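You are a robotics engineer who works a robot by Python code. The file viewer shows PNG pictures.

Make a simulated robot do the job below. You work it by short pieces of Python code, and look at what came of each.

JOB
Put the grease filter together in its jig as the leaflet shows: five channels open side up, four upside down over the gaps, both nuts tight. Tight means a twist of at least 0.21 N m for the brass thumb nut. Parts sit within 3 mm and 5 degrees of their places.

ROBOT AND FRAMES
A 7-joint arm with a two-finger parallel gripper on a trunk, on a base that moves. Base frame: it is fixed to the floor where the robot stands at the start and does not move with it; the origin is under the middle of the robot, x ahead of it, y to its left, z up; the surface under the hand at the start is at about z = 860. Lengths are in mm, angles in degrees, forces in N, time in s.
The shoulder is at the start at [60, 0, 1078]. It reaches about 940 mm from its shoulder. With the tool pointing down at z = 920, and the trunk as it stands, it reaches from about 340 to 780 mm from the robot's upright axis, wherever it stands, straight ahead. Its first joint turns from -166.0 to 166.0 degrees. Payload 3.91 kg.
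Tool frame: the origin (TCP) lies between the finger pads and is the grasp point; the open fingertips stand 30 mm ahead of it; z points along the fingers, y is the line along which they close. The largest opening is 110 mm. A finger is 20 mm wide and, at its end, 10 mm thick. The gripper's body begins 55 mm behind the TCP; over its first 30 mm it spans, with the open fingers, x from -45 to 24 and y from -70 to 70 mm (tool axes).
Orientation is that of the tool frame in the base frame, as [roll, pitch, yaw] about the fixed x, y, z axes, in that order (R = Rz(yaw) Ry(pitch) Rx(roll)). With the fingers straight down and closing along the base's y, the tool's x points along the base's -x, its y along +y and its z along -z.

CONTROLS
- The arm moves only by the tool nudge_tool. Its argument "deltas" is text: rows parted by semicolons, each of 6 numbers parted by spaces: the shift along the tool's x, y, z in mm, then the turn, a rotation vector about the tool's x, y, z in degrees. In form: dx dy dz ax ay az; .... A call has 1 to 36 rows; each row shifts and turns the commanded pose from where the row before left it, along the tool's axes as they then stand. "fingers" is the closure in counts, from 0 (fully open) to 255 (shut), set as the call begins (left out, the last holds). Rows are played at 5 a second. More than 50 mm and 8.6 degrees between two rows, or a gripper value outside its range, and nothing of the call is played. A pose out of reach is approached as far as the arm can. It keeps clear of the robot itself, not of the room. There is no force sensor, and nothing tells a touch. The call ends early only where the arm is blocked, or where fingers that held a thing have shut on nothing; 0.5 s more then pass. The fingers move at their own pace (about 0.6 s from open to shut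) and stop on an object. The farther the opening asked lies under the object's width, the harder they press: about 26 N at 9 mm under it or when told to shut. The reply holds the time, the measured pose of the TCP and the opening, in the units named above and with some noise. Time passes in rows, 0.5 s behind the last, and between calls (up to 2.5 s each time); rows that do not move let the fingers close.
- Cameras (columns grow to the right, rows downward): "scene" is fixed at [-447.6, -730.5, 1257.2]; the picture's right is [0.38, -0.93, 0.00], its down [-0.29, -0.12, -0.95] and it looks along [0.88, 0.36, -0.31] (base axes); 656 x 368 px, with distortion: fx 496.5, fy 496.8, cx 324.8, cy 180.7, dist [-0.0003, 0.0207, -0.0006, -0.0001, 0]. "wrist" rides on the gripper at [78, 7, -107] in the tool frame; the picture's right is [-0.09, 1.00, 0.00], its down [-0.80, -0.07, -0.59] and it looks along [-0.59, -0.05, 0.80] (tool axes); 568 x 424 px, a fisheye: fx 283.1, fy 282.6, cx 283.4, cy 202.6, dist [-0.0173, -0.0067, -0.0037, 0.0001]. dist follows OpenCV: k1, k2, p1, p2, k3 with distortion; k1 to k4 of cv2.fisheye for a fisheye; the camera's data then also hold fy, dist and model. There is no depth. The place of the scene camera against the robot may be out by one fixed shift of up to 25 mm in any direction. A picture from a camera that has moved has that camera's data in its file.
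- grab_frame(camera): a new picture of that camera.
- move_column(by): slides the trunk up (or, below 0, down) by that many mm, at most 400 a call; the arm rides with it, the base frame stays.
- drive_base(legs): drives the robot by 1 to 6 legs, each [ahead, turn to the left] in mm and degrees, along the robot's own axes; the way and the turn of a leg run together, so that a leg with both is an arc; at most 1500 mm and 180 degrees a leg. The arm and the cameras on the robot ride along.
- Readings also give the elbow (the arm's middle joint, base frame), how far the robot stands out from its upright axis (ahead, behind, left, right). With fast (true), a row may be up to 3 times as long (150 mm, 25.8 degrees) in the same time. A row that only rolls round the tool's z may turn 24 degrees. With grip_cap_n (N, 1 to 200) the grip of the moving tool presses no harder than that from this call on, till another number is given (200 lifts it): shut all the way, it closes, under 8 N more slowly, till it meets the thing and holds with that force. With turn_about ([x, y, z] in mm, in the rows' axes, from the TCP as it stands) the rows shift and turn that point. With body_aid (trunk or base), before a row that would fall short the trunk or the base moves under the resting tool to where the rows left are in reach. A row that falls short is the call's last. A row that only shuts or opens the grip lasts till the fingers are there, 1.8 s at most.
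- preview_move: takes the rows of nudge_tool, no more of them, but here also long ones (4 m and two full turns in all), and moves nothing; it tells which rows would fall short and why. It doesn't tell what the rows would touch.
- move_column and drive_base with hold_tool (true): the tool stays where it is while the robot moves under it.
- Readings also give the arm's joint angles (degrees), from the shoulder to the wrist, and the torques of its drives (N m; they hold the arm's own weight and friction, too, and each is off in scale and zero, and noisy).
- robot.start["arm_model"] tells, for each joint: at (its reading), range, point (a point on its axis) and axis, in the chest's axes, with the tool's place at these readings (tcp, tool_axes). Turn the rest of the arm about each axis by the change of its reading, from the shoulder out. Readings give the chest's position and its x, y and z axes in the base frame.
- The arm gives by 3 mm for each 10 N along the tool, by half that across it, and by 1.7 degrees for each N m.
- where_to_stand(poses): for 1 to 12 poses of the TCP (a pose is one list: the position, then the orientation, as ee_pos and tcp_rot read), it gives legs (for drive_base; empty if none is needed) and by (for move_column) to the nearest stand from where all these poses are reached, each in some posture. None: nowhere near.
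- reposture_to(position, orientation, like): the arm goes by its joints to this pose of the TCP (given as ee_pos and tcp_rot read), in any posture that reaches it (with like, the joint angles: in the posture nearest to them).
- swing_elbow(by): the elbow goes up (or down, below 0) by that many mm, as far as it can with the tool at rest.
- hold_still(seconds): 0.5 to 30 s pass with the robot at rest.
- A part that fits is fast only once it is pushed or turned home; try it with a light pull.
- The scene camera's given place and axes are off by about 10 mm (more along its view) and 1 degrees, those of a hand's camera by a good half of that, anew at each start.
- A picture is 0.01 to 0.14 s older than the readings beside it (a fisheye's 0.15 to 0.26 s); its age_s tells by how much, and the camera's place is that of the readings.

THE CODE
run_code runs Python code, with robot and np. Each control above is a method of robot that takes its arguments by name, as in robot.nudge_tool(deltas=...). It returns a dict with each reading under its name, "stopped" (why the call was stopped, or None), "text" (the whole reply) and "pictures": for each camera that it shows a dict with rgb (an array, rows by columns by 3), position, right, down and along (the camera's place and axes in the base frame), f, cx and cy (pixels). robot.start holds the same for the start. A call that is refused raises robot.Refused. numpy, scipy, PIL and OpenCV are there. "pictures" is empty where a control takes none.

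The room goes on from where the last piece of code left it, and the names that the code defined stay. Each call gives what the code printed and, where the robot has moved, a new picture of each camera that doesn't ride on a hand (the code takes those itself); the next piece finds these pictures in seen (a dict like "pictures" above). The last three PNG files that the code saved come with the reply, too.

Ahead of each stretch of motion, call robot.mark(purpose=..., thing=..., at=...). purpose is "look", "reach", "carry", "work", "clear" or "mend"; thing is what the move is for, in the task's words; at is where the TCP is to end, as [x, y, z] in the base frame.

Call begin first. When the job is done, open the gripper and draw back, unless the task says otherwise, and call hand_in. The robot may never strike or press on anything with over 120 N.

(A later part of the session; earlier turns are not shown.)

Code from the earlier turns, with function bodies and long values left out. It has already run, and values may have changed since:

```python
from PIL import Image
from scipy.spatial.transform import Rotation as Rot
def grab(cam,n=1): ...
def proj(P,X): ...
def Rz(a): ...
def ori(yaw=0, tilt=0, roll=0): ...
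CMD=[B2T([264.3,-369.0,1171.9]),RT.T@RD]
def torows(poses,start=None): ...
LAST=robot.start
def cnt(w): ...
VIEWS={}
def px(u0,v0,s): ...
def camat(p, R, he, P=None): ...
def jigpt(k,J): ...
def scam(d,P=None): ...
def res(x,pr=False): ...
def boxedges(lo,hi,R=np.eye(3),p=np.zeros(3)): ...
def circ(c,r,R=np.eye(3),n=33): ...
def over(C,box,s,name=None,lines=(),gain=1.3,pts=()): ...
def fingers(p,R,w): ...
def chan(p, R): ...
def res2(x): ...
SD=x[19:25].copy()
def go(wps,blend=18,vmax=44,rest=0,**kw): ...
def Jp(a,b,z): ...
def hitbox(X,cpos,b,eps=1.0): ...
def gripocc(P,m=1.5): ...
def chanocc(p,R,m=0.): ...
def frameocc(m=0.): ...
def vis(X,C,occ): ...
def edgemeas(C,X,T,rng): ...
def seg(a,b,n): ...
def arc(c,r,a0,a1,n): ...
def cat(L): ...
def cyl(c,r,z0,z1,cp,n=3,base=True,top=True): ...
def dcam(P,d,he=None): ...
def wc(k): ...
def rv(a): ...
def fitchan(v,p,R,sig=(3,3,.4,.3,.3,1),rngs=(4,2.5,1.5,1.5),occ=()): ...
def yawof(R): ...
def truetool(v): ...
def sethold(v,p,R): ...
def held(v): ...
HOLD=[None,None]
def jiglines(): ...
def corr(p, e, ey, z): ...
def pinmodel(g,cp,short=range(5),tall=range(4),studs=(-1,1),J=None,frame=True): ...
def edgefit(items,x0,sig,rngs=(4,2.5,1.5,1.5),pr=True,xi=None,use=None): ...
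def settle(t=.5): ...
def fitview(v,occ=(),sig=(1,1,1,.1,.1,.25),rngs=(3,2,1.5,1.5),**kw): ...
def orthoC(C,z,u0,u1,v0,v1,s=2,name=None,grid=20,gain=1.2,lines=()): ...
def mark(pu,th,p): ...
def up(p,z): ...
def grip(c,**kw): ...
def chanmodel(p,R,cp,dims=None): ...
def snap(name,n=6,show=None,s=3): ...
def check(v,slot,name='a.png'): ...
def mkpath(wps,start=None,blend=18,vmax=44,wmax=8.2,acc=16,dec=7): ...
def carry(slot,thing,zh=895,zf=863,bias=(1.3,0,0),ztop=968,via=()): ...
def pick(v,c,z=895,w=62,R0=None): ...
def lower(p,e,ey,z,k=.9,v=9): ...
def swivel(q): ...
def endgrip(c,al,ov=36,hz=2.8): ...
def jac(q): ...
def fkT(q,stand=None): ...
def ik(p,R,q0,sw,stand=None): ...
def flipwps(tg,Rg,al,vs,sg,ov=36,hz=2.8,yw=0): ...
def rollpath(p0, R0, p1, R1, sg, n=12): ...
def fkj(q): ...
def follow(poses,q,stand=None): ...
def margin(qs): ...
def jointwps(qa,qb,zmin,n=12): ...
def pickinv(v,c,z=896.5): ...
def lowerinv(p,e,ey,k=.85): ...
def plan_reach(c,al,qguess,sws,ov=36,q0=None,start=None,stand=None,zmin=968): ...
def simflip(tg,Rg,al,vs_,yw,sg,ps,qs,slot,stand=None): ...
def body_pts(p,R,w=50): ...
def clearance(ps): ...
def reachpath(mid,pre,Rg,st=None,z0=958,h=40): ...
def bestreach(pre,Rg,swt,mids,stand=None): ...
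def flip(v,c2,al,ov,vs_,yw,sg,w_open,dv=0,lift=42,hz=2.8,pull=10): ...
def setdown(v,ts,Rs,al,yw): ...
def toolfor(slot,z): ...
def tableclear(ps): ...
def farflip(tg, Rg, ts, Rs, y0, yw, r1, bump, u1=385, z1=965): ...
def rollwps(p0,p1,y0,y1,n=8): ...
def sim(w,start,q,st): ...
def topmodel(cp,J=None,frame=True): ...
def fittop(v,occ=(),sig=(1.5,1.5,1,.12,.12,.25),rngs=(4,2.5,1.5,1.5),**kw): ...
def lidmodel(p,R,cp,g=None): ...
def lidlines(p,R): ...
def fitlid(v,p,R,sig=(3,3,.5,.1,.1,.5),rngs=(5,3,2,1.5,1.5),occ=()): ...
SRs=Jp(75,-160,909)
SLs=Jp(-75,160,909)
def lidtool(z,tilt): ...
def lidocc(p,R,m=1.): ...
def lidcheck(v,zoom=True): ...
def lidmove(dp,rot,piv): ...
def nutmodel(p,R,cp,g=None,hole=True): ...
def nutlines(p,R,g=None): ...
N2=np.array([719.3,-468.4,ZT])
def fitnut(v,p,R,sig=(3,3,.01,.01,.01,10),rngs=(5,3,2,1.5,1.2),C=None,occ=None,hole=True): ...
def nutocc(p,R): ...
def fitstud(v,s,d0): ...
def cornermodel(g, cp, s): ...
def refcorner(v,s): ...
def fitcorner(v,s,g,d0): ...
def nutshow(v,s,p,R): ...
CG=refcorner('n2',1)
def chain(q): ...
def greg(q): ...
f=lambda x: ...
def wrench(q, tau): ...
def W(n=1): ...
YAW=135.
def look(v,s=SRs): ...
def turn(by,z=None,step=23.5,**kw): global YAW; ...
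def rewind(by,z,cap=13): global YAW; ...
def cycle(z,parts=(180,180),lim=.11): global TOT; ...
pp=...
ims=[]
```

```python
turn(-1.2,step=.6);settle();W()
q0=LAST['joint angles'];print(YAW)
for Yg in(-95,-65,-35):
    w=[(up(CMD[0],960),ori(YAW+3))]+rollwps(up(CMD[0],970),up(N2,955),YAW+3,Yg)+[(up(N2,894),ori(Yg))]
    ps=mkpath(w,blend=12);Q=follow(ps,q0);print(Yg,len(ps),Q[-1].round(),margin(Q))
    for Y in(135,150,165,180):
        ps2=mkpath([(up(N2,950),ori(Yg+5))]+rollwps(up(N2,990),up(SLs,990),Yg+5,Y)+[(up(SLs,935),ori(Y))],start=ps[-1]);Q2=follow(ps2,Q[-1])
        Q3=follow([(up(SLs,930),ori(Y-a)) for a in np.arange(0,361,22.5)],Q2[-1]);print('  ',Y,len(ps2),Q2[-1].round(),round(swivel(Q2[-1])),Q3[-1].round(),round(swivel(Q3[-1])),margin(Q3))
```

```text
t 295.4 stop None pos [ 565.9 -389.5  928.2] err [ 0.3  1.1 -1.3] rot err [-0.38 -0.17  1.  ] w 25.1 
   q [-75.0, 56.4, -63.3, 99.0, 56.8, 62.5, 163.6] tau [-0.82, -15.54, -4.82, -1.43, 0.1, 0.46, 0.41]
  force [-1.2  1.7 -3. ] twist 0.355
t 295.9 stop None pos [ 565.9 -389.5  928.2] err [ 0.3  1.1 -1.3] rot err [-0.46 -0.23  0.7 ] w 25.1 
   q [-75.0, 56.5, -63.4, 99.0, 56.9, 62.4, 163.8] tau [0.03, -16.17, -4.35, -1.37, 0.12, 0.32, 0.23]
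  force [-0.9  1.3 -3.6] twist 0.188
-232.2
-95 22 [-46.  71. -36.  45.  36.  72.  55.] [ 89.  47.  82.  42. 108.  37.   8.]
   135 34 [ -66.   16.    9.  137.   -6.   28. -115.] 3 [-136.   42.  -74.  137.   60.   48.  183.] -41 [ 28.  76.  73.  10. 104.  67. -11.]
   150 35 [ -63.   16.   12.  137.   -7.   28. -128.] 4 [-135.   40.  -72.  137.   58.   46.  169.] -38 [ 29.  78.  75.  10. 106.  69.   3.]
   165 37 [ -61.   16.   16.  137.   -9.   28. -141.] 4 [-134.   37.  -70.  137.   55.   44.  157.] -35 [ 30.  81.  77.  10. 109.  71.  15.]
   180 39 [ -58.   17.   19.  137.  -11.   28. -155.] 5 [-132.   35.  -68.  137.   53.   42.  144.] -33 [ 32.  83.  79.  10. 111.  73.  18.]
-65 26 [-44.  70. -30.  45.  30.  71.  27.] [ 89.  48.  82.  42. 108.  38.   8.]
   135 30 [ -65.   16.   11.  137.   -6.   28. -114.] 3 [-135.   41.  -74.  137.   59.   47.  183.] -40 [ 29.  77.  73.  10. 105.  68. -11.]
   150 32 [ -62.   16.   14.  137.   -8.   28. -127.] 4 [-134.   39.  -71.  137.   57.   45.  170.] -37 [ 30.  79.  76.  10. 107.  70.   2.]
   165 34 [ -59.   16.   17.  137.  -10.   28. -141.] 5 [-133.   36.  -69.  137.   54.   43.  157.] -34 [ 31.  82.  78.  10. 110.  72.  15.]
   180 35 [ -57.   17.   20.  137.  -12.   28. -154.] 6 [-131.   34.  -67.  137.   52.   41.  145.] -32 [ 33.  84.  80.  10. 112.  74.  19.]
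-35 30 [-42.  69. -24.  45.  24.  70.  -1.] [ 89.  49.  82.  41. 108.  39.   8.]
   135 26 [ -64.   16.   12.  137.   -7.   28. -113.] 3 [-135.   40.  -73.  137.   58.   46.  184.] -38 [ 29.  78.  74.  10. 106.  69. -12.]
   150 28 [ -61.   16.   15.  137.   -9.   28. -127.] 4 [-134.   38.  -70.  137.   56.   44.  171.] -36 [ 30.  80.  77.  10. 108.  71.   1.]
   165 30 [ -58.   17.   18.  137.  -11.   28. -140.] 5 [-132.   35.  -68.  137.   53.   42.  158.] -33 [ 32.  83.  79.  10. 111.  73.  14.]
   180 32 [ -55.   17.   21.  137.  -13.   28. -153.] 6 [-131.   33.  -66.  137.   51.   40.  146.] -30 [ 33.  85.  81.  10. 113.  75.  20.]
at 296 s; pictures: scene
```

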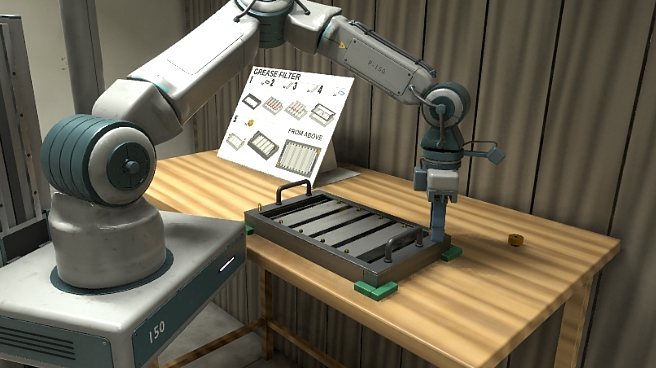

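```python
snap('n19',n=12)
mark('clear','first brass thumb nut',up(CMD[0],965))
grip(cnt(42));assert LAST['width']>35
mark('reach','second brass thumb nut',up(N2,894))
go([(up(CMD[0],960),ori(YAW+3))]+rollwps(up(CMD[0],972),up(N2,955),YAW+3,-35.4)+[(up(N2,922),ori(-35.4))],blend=12)
settle();snap('m0',n=10)
np2,nR2=fitnut('m0',N2,Rz(-5.4));P=VIEWS['m0'];print(P['tp'])
over(wc('m0'),(130,60,440,310),4,'a.png',nutlines(np2,nR2)+fingers(P['tp'],P['tR'],P['w']),1.3)
S=scam(SD,grab('scene',20));q=proj(S,SRs).round();b=(q[0]-20,q[1]-20,q[0]+20,q[1]+20)
pp,RR=fitnut('m0',up(SRs,896),Rz(167),sig=(1,1,3,.01,.01,.01),rngs=(2,1.5,1.2),C=S,occ=[],hole=False)
Image.fromarray(np.hstack([over(S,b,20,None,[],1.5),over(S,b,20,None,nutlines(pp,RR),1.5)])).save('b.png')
```

```text
n19 cam-cmd [ 0.22  0.51 -1.32] [-0.42 -0.33  0.61]
t 296.5 stop None pos [ 565.3 -389.8  926.8] err [-0.3  0.7 -2.7] rot err [-0.28  0.04 -0.  ] w 41.1 
   q [-75.0, 56.6, -63.4, 98.9, 56.9, 62.7, 164.4] tau [-0.58, -17.04, -5.73, -2.6, -0.04, -0.08, 0.09]
t 302.5 stop None pos [ 720.  -466.6  918.2] err [ 0.7  1.8 -3.8] rot err [-0.26 -0.19  0.1 ] w 41.1 
   q [-42.3, 66.3, -23.6, 44.8, 22.6, 71.9, 0.4] tau [-0.52, -24.04, -1.72, -4.8, -0.1, -0.06, 0.08]
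t 303.0 stop None pos [ 720.  -466.6  918.5] err [ 0.7  1.8 -3.5] rot err [-0.26 -0.19 -0.2 ] w 41.1 
   q [-42.3, 66.3, -23.7, 44.9, 22.6, 71.9, 0.4] tau [-0.13, -24.07, -1.77, -5.03, -0.1, 0.04, 0.06]
m0 cam-cmd [ 0.63  2.02 -1.3 ] [-0.33 -0.19 -0.11]
  n [83] med px 0.43
  nut [ 718.81 -467.86  859.8 ] [ 0.   0.  -1.5] x [-0.49  0.54 -0.    0.    0.    3.9 ]
[ 719.98088431 -466.48068805  919.59698306]
  n [79] med px 0.17
  nut [ 564.31 -391.54  897.18] [ -0.  -0. 167.] x [ 0.67 -0.65  1.18  0.    0.    0.  ]
at 303 s; pictures: scene, a.png, b.png
```

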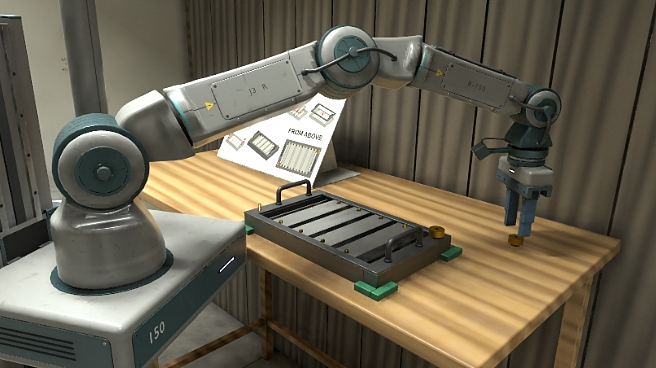

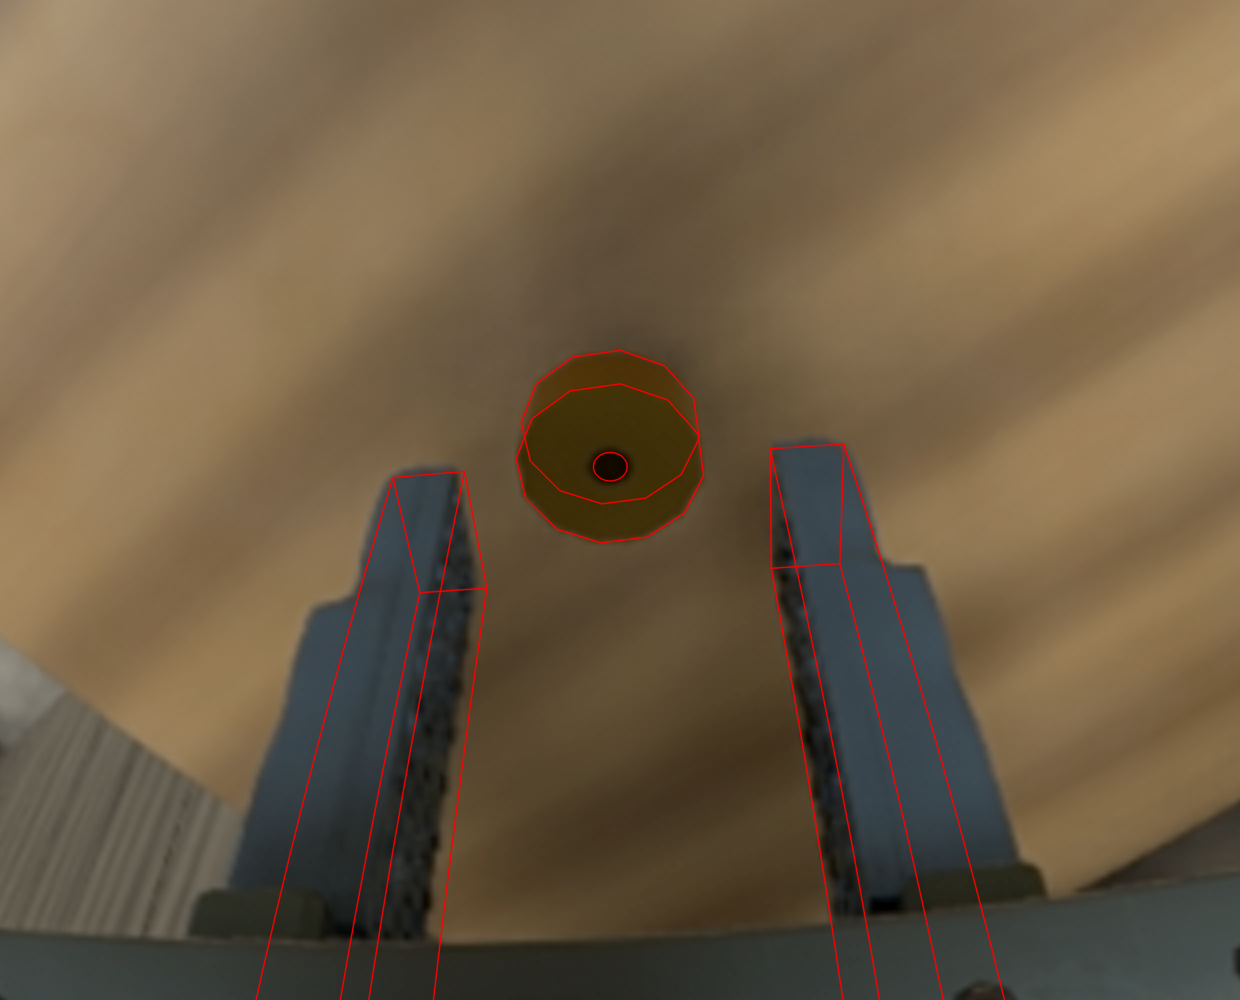

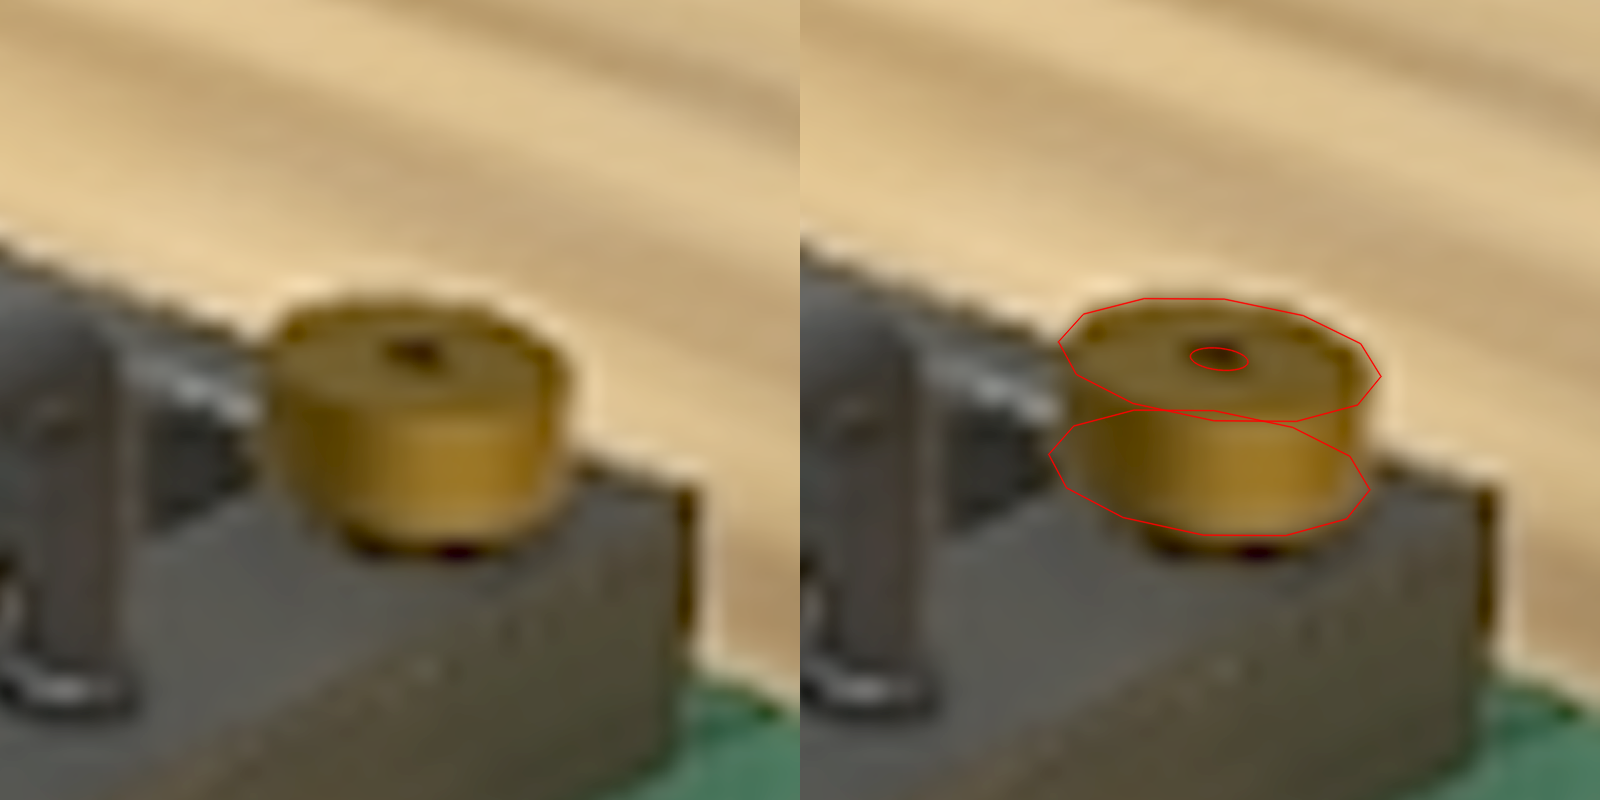

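```python
go([(np.array([719.7,-469.4,895.5]),ori(-34.4),7)])
grip(255);settle();snap('m1',n=10);P=VIEWS['m1']
fitnut('m1',np2,Rz(-4.4),sig=(3,3,2,.01,.01,10))
np2,nR2=fitnut('m1',np2,Rz(-4.4),sig=(3,3,.01,.01,.01,3));sethold('m1',np2,nR2);print(HOLD[0])
over(wc('m1'),(130,60,440,310),4,'a.png',nutlines(np2,nR2)+fingers(P['tp'],P['tR'],P['w']),1.3)
Y=190;ST=SLs+[1.,0,0]
w=[(up(CMD[0],945),ori(-26))]+rollwps(up(CMD[0],985),up(ST,992),-26,Y-4)+[(up(ST,968),ori(Y))]
ps=mkpath(w,blend=10);print(len(ps));print(np.array([p for p,R in ps]).round()[::2]);Q=follow(ps,LAST['joint angles']);print(Q[-1].round(),margin(Q))
print(robot.preview_move(deltas=torows(ps)[0])['text'] if len(ps)<=36 else '')
```

```text
t 304.3 stop None pos [ 721.  -468.8  892.9] err [ 1.3  0.6 -2.6] rot err [-0.2  -0.11  0.1 ] w 41.1 
   q [-41.9, 68.4, -22.9, 44.7, 22.5, 69.8, -0.7] tau [0.08, -23.94, -1.45, -4.95, -0.1, -0.02, 0.07]
t 304.9 stop None pos [ 721.2 -468.8  893. ] err [ 1.5  0.6 -2.5] rot err [-0.2  -0.11  0.1 ] w 27.2 
   q [-41.9, 68.5, -22.9, 44.6, 22.5, 69.9, -0.7] tau [0.01, -23.6, -1.59, -4.51, -0.11, 0.03, 0.05]
t 305.4 stop None pos [ 721.1 -468.8  893. ] err [ 1.4  0.6 -2.5] rot err [-0.2  -0.11  0.1 ] w 27.2 
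   q [-41.9, 68.5, -22.9, 44.6, 22.5, 69.9, -0.7] tau [-0.22, -23.67, -1.56, -4.87, -0.1, 0.07, 0.05]
m1 cam-cmd [ 0.5   0.47 -1.72] [-0.34 -0.08 -0.  ]
  n [73] med px 0.23
  nut [ 719.42 -469.01  859.08] [ 0.   0.  -4.5] x [ 0.61 -1.15 -0.72  0.    0.   -0.1 ]
  n [71] med px 0.23
  nut [ 719.01 -468.71  859.8 ] [ 0.   0.  -4.2] x [ 0.2  -0.85 -0.    0.    0.    0.2 ]
[ 1.3788572  -0.39812446 34.29132473]
32
[[ 720. -469.  906.]
 [ 712. -460.  953.]
 [ 689. -430.  978.]
 [ 666. -400.  986.]
 [ 643. -370.  987.]
 [ 620. -340.  987.]
 [ 597. -310.  988.]
 [ 574. -280.  988.]
 [ 551. -250.  989.]
 [ 528. -220.  989.]
 [ 505. -190.  990.]
 [ 482. -160.  990.]
 [ 459. -130.  991.]
 [ 436. -100.  991.]
 [ 418.  -75.  991.]
 [ 414.  -71.  972.]]
[ -49.   12.   28.  135.  -10.   34. -165.] [115.  50. 119.  12. 142.  41.   7.]
every row is in reach
at 305 s; pictures: scene, a.png
```

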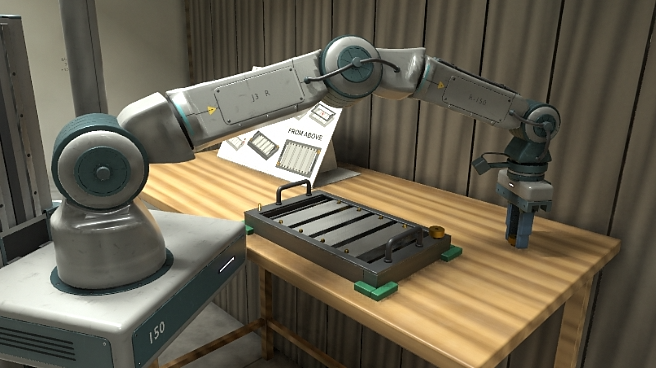

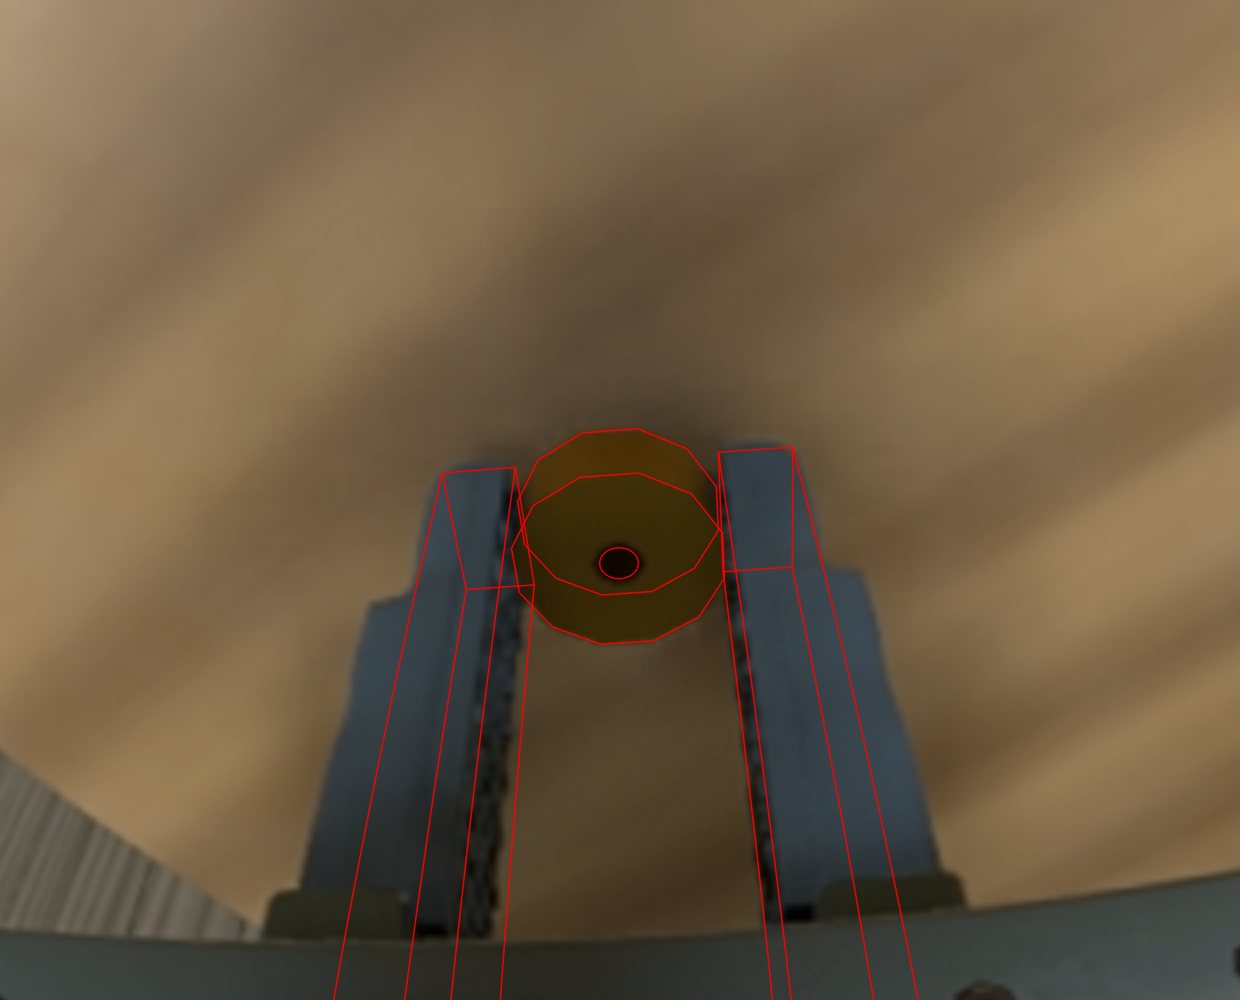

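```python
mark('carry','second brass thumb nut',up(SLs,935))
Y=185;ST=SLs+[1.5,0,0]
go([(up(CMD[0],945),ori(-26))]+rollwps(up(CMD[0],985),up(ST,992),-26,Y-4)+[(up(ST,964),ori(Y),12)],blend=10);YAW=float(Y)
settle();W(2);snap('m2',n=12);P=VIEWS['m2']
fitstud('m2',SLs,[-2.2,0,1.]);p,R=held('m2');print((p-SLs).round(2));nutshow('m2',SLs,p,R)
ims=[]
for v,s in(('n2',SRs),('m2',SLs)):
    C=wc(v);L=[circ(up(s,911.5),1.8),circ(up(s,895.5),4)];ims.append(np.vstack([over(C,(264,140,304,175),16,None,l,1.3) for l in([],L)]))
Image.fromarray(np.hstack(ims)).save('c.png')
```

```text
t 312.3 stop None pos [414.5 -70.3 961.4] err [-0.4  0.7 -2.6] rot err [-0.1  -0.01  0.1 ] w 27.2 
   q [-51.8, 13.0, 24.9, 135.4, -10.2, 33.1, -160.5] tau [-0.44, -9.27, 0.62, -3.6, -0.19, 0.06, 0.09]
t 312.8 stop None pos [414.6 -70.3 961.3] err [-0.3  0.6 -2.7] rot err [-0.11  0.09 -0.  ] w 27.2 
   q [-51.8, 13.0, 24.9, 135.4, -10.2, 33.2, -160.4] tau [0.02, -9.53, 0.87, -3.43, -0.1, 0.03, 0.05]
  force [-0.1 -0.   0.2] twist 0.002
m2 cam-cmd [-0.07  0.82 -1.09] [-0.07 -0.06  0.  ]
  n [9] med px 0.1
  view corr [ 0.55 -0.39  1.  ]
[ 3.26  0.58 20.45]
at 313 s; pictures: scene, a.png, b.png, c.png
```

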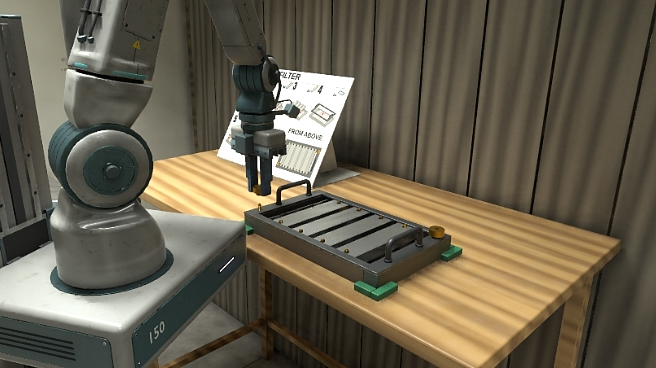

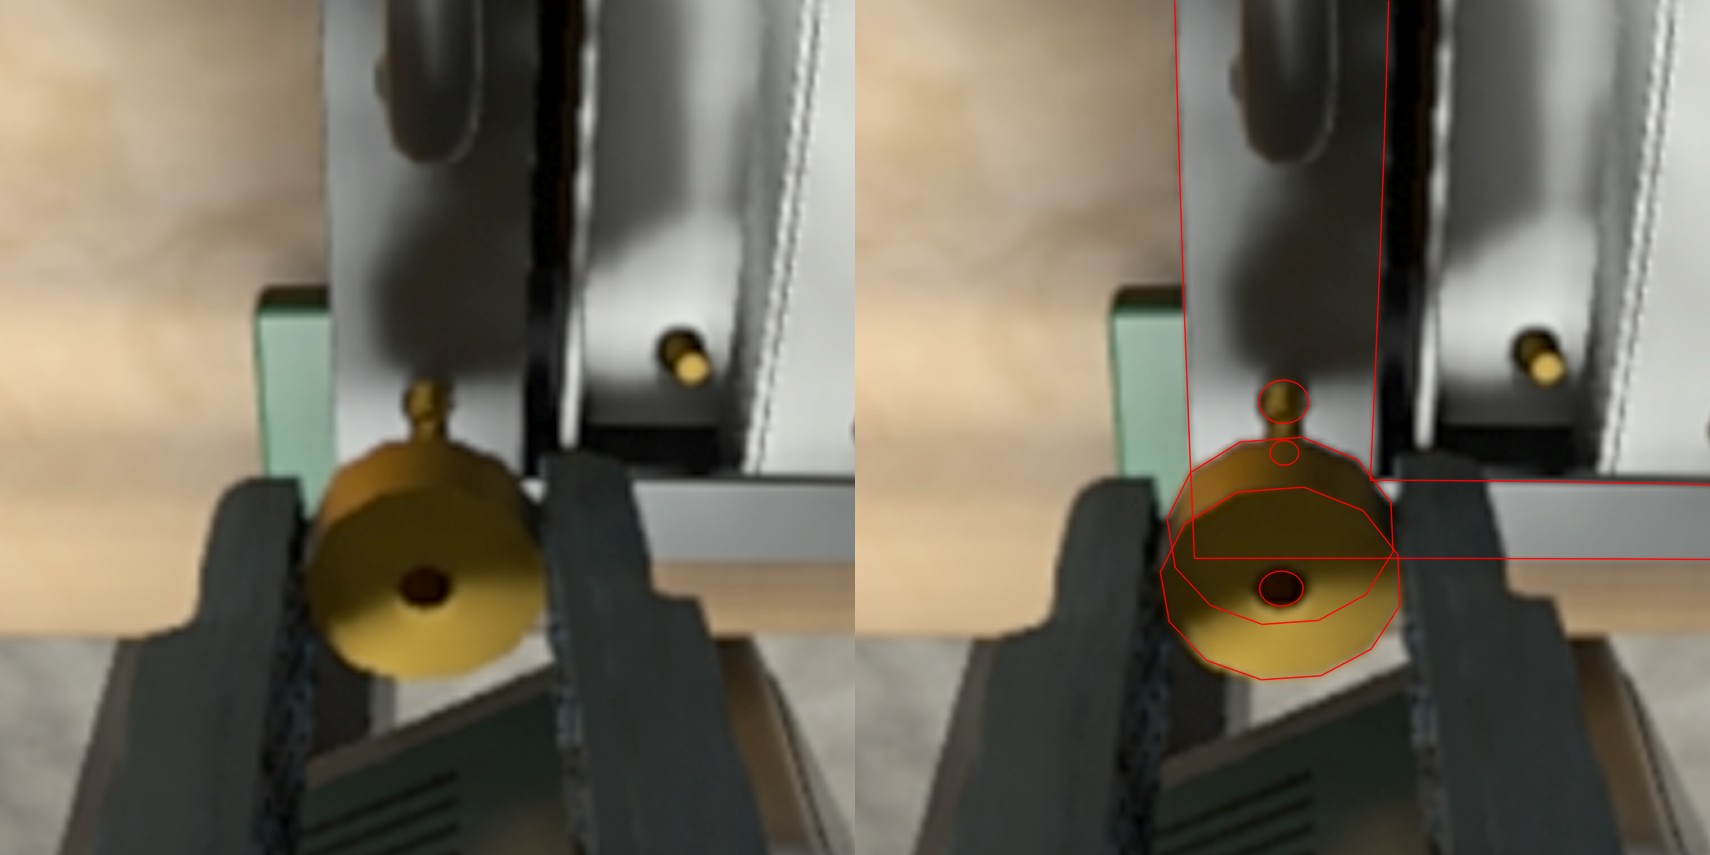

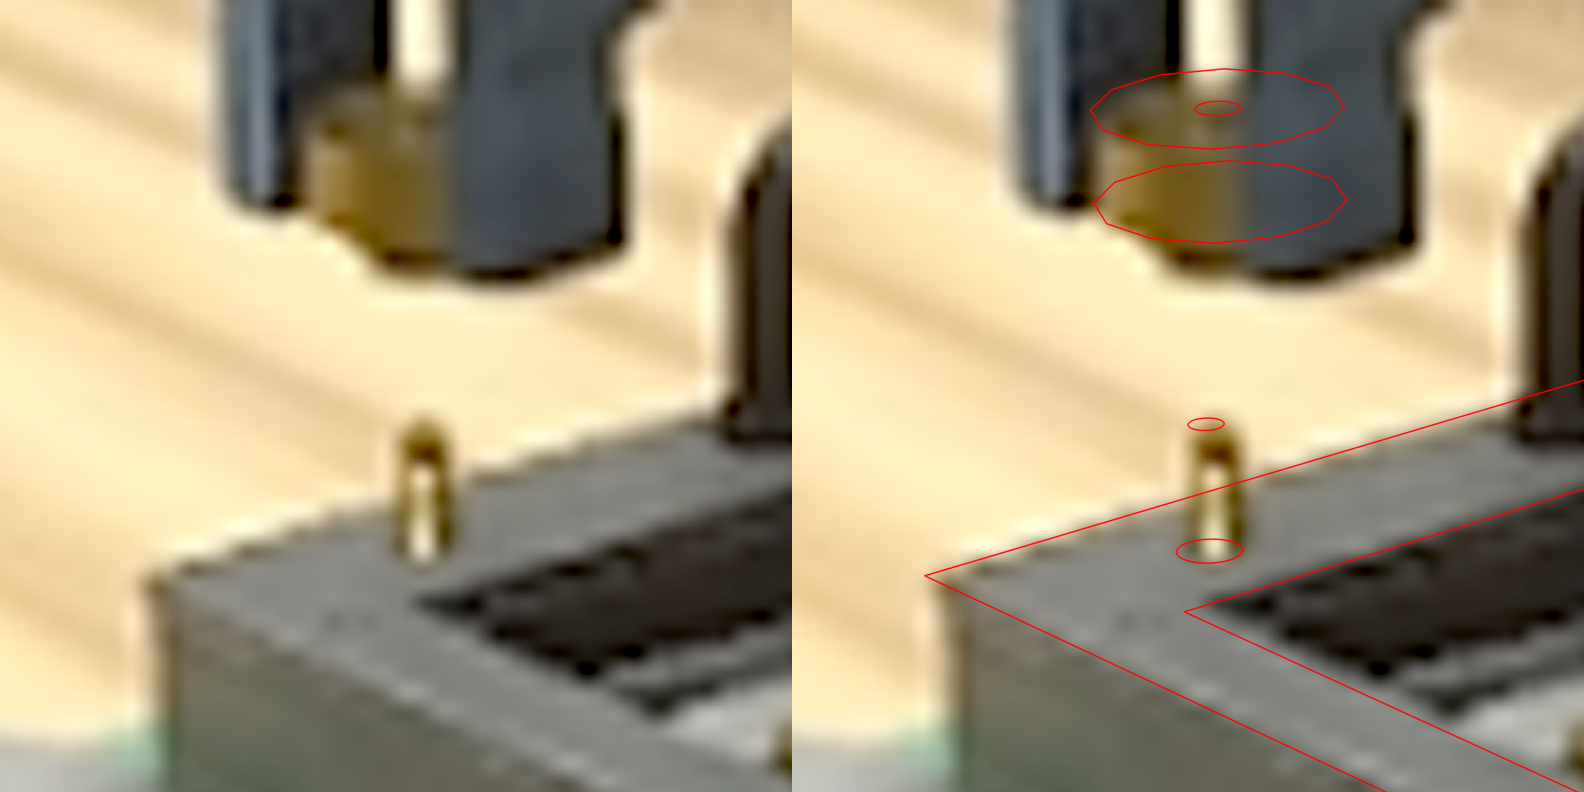

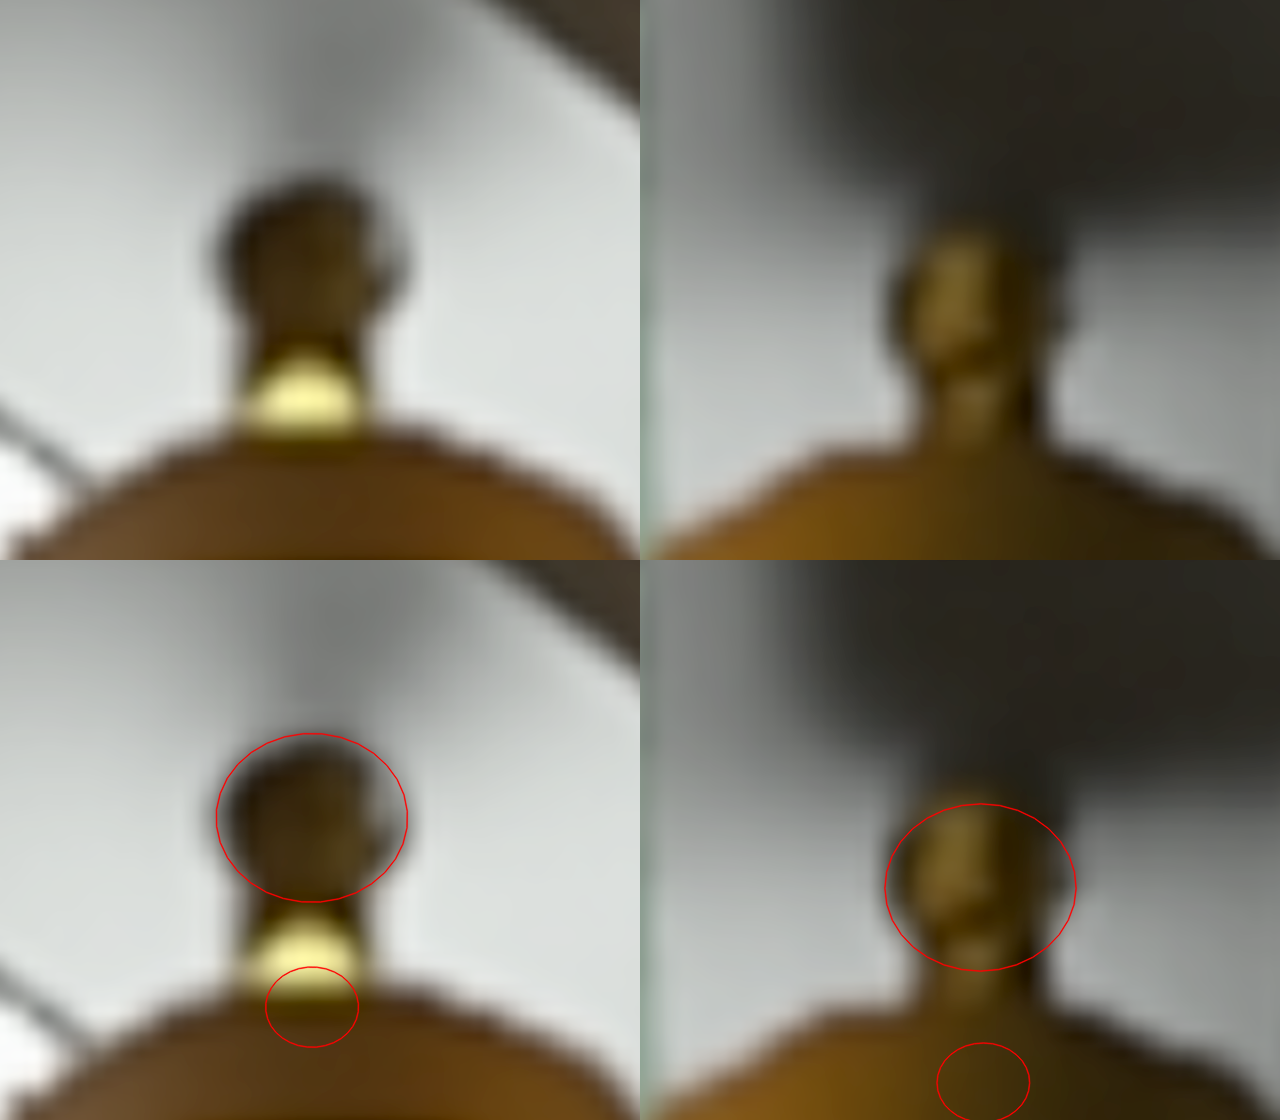

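```python
VIEWS['m2']['d'][:3]=[-.81,-.62,1.];CG2=refcorner('m2',-1);print((held('m2')[0]-SLs).round(2))
go([(up(CMD[0],949.5)+[-1.9,-.35,0],CMD[1],5)]);settle();W(2);snap('m3',n=12)
fitcorner('m3',-1,CG2,VIEWS['m2']['d'][:3]);p,R=held('m3');print((p-SLs).round(2));nutshow('m3',SLs,p,R)
```

```text
n [111] med px 0.1
  g [ 2.05 -0.2  -0.06 -1.14]
[ 1.9   0.35 20.45]
t 313.9 stop None pos [412.1 -71.4 947.6] err [-1.  -0.1 -1.9] rot err [-0.11  0.09 -0.  ] w 27.2 
   q [-52.7, 14.9, 24.1, 136.5, -12.3, 30.4, -158.4] tau [-0.1, -10.21, 0.81, -3.24, -0.06, 0.08, 0.02]
t 314.4 stop None pos [411.8 -71.4 947.8] err [-1.2 -0.1 -1.7] rot err [-0.1  -0.01 -0.  ] w 27.2 
   q [-52.6, 14.9, 24.2, 136.5, -12.3, 30.4, -158.5] tau [0.16, -9.68, 1.01, -3.12, -0.1, 0.04, 0.05]
  force [-0.3  0.1  0.7] twist -0.023
m3 cam-cmd [-0.72  0.23 -0.53] [-0.09 -0.02  0.04]
  n [117] med px 0.22
  view corr [-0.97 -0.38  0.56]
[-0.66 -0.21  6.03]
at 314 s; pictures: scene, a.png, b.png
```

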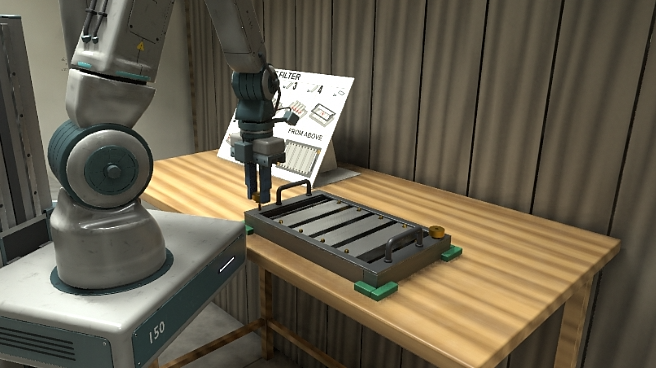

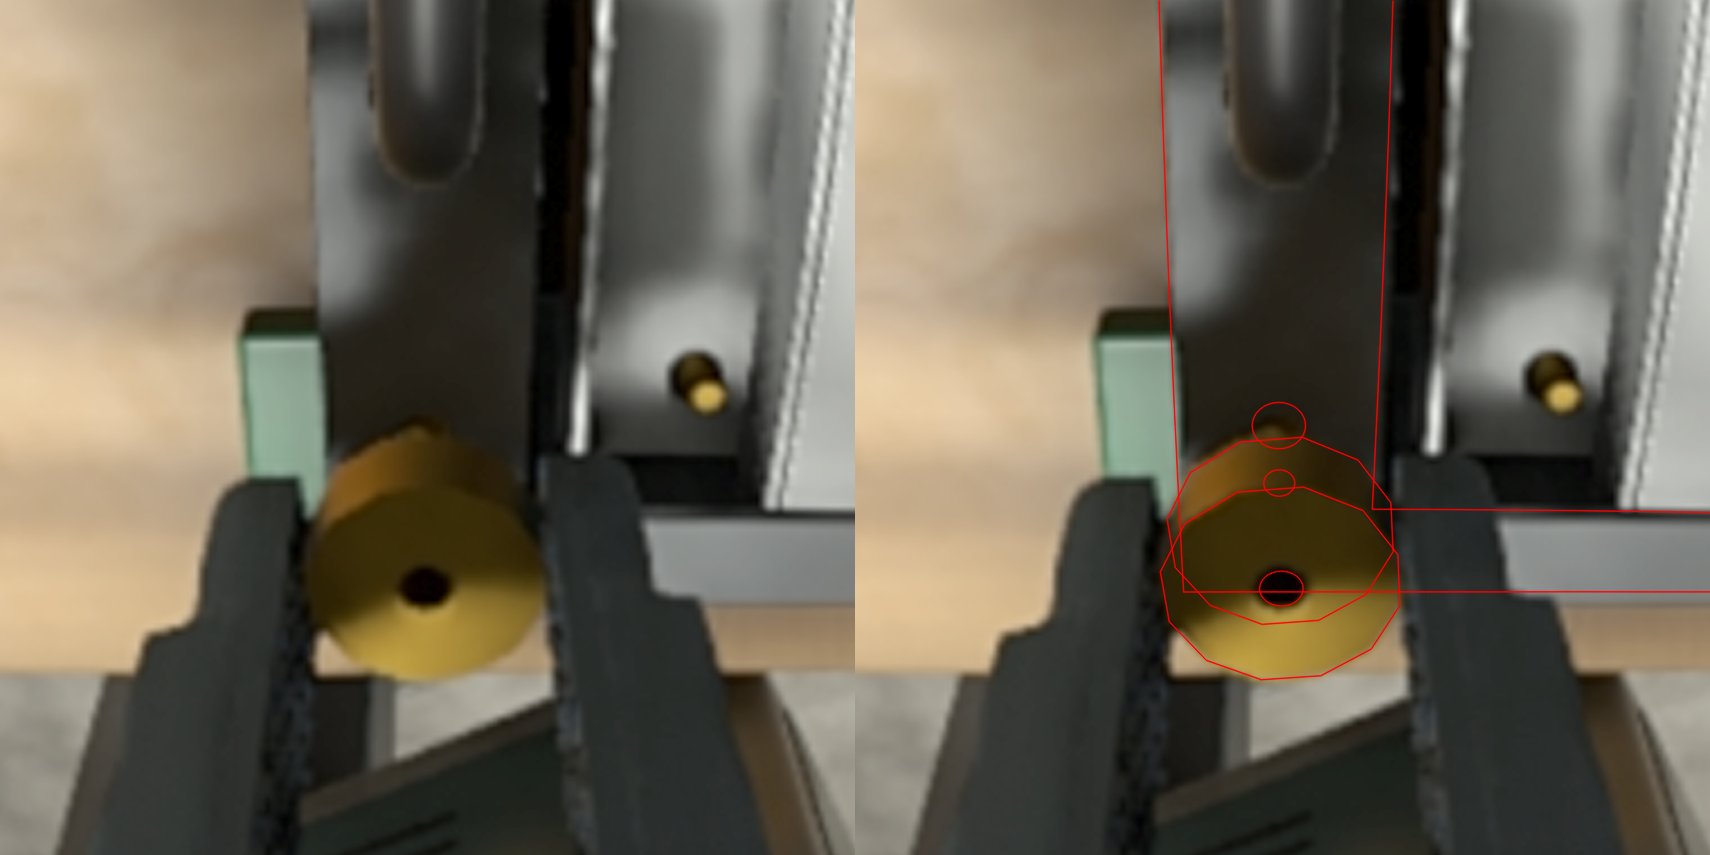

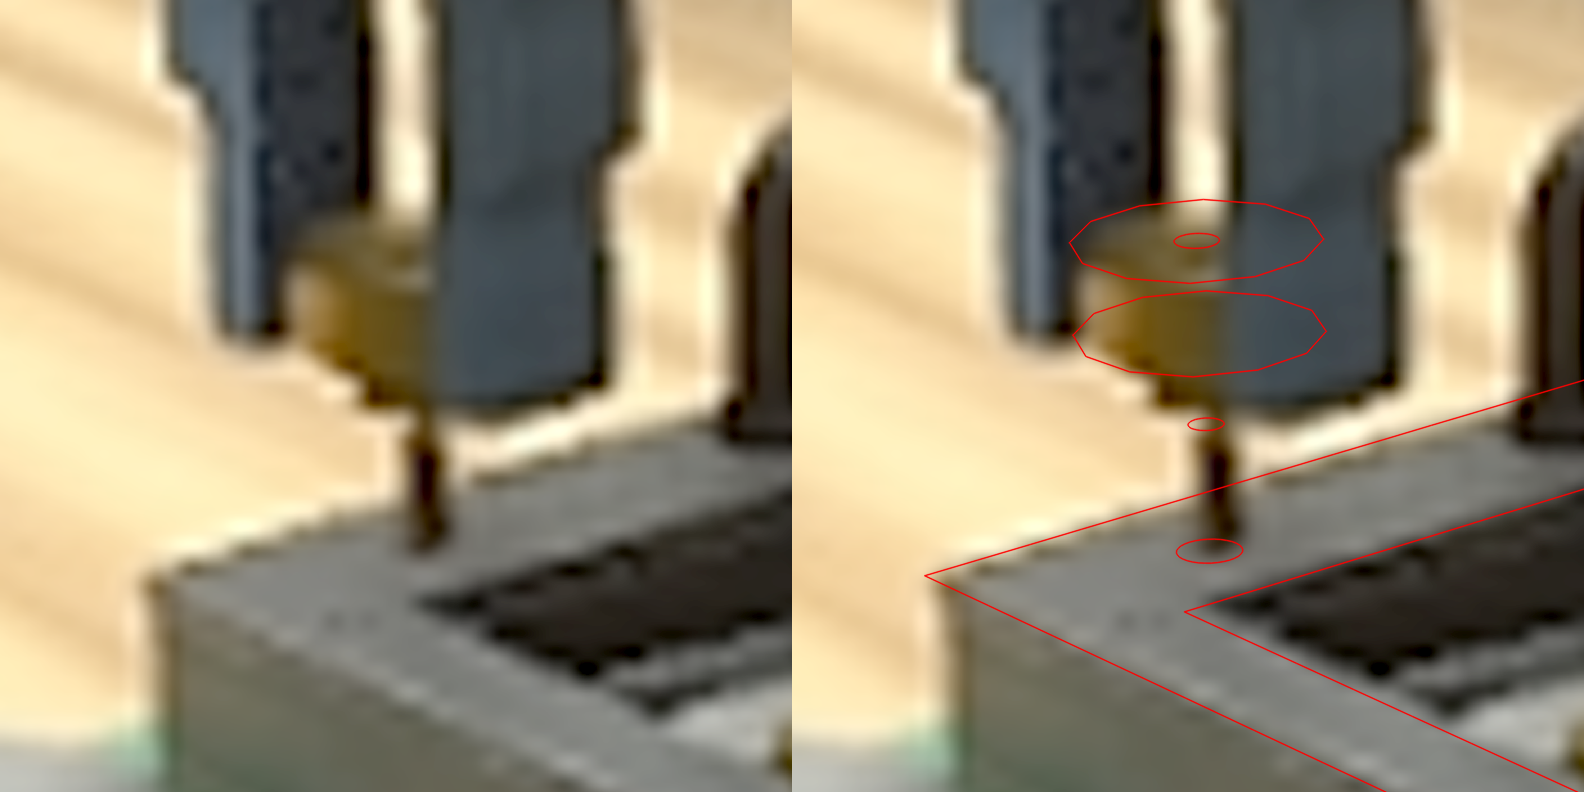

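```python
a=CMD[0]+[.9,.1,-2]
go([(a,CMD[1],2),(up(a,940),CMD[1],2.5)],blend=0);w=W()
if w[2]>-5:
    go([(up(CMD[0],933.3)-[.15*w[0],.15*w[1],0],CMD[1],2.5)]);W()
snap('m4',n=12);fitcorner('m4',-1,CG2,VIEWS['m2']['d'][:3]);p,R=held('m4');print((p-SLs).round(2));nutshow('m4',SLs,p,R)
```

```text
t 315.6 stop None pos [413.  -70.4 936.8] err [-0.9  0.9 -3.2] rot err [-0.21  0.08 -0.  ] w 27.2 
   q [-53.6, 16.6, 23.3, 136.8, -14.0, 28.6, -156.7] tau [0.28, -9.8, 1.38, -3.15, -0.01, -0.12, 0.04]
  force [ 0.2  0.9 -0.7] twist -0.018
t 316.4 stop None pos [413.1 -70.9 933.6] err [-0.8  0.5  0.3] rot err [-0.11  0.09 -0.  ] w 27.2 
   q [-53.7, 17.2, 23.1, 136.8, -14.5, 28.1, -156.4] tau [-0.99, -6.94, 0.81, -1.9, -0.16, -0.42, 0.08]
  force [  1.4   1.3 -11.3] twist 0.0
m4 cam-cmd [-0.29  0.25  2.1 ] [-0.14 -0.   -0.07]
  n [88] med px 0.19
  view corr [ 0.09 -0.77  0.93]
[ 1.53 -0.44 -8.26]
at 316 s; pictures: scene, a.png, b.png
```

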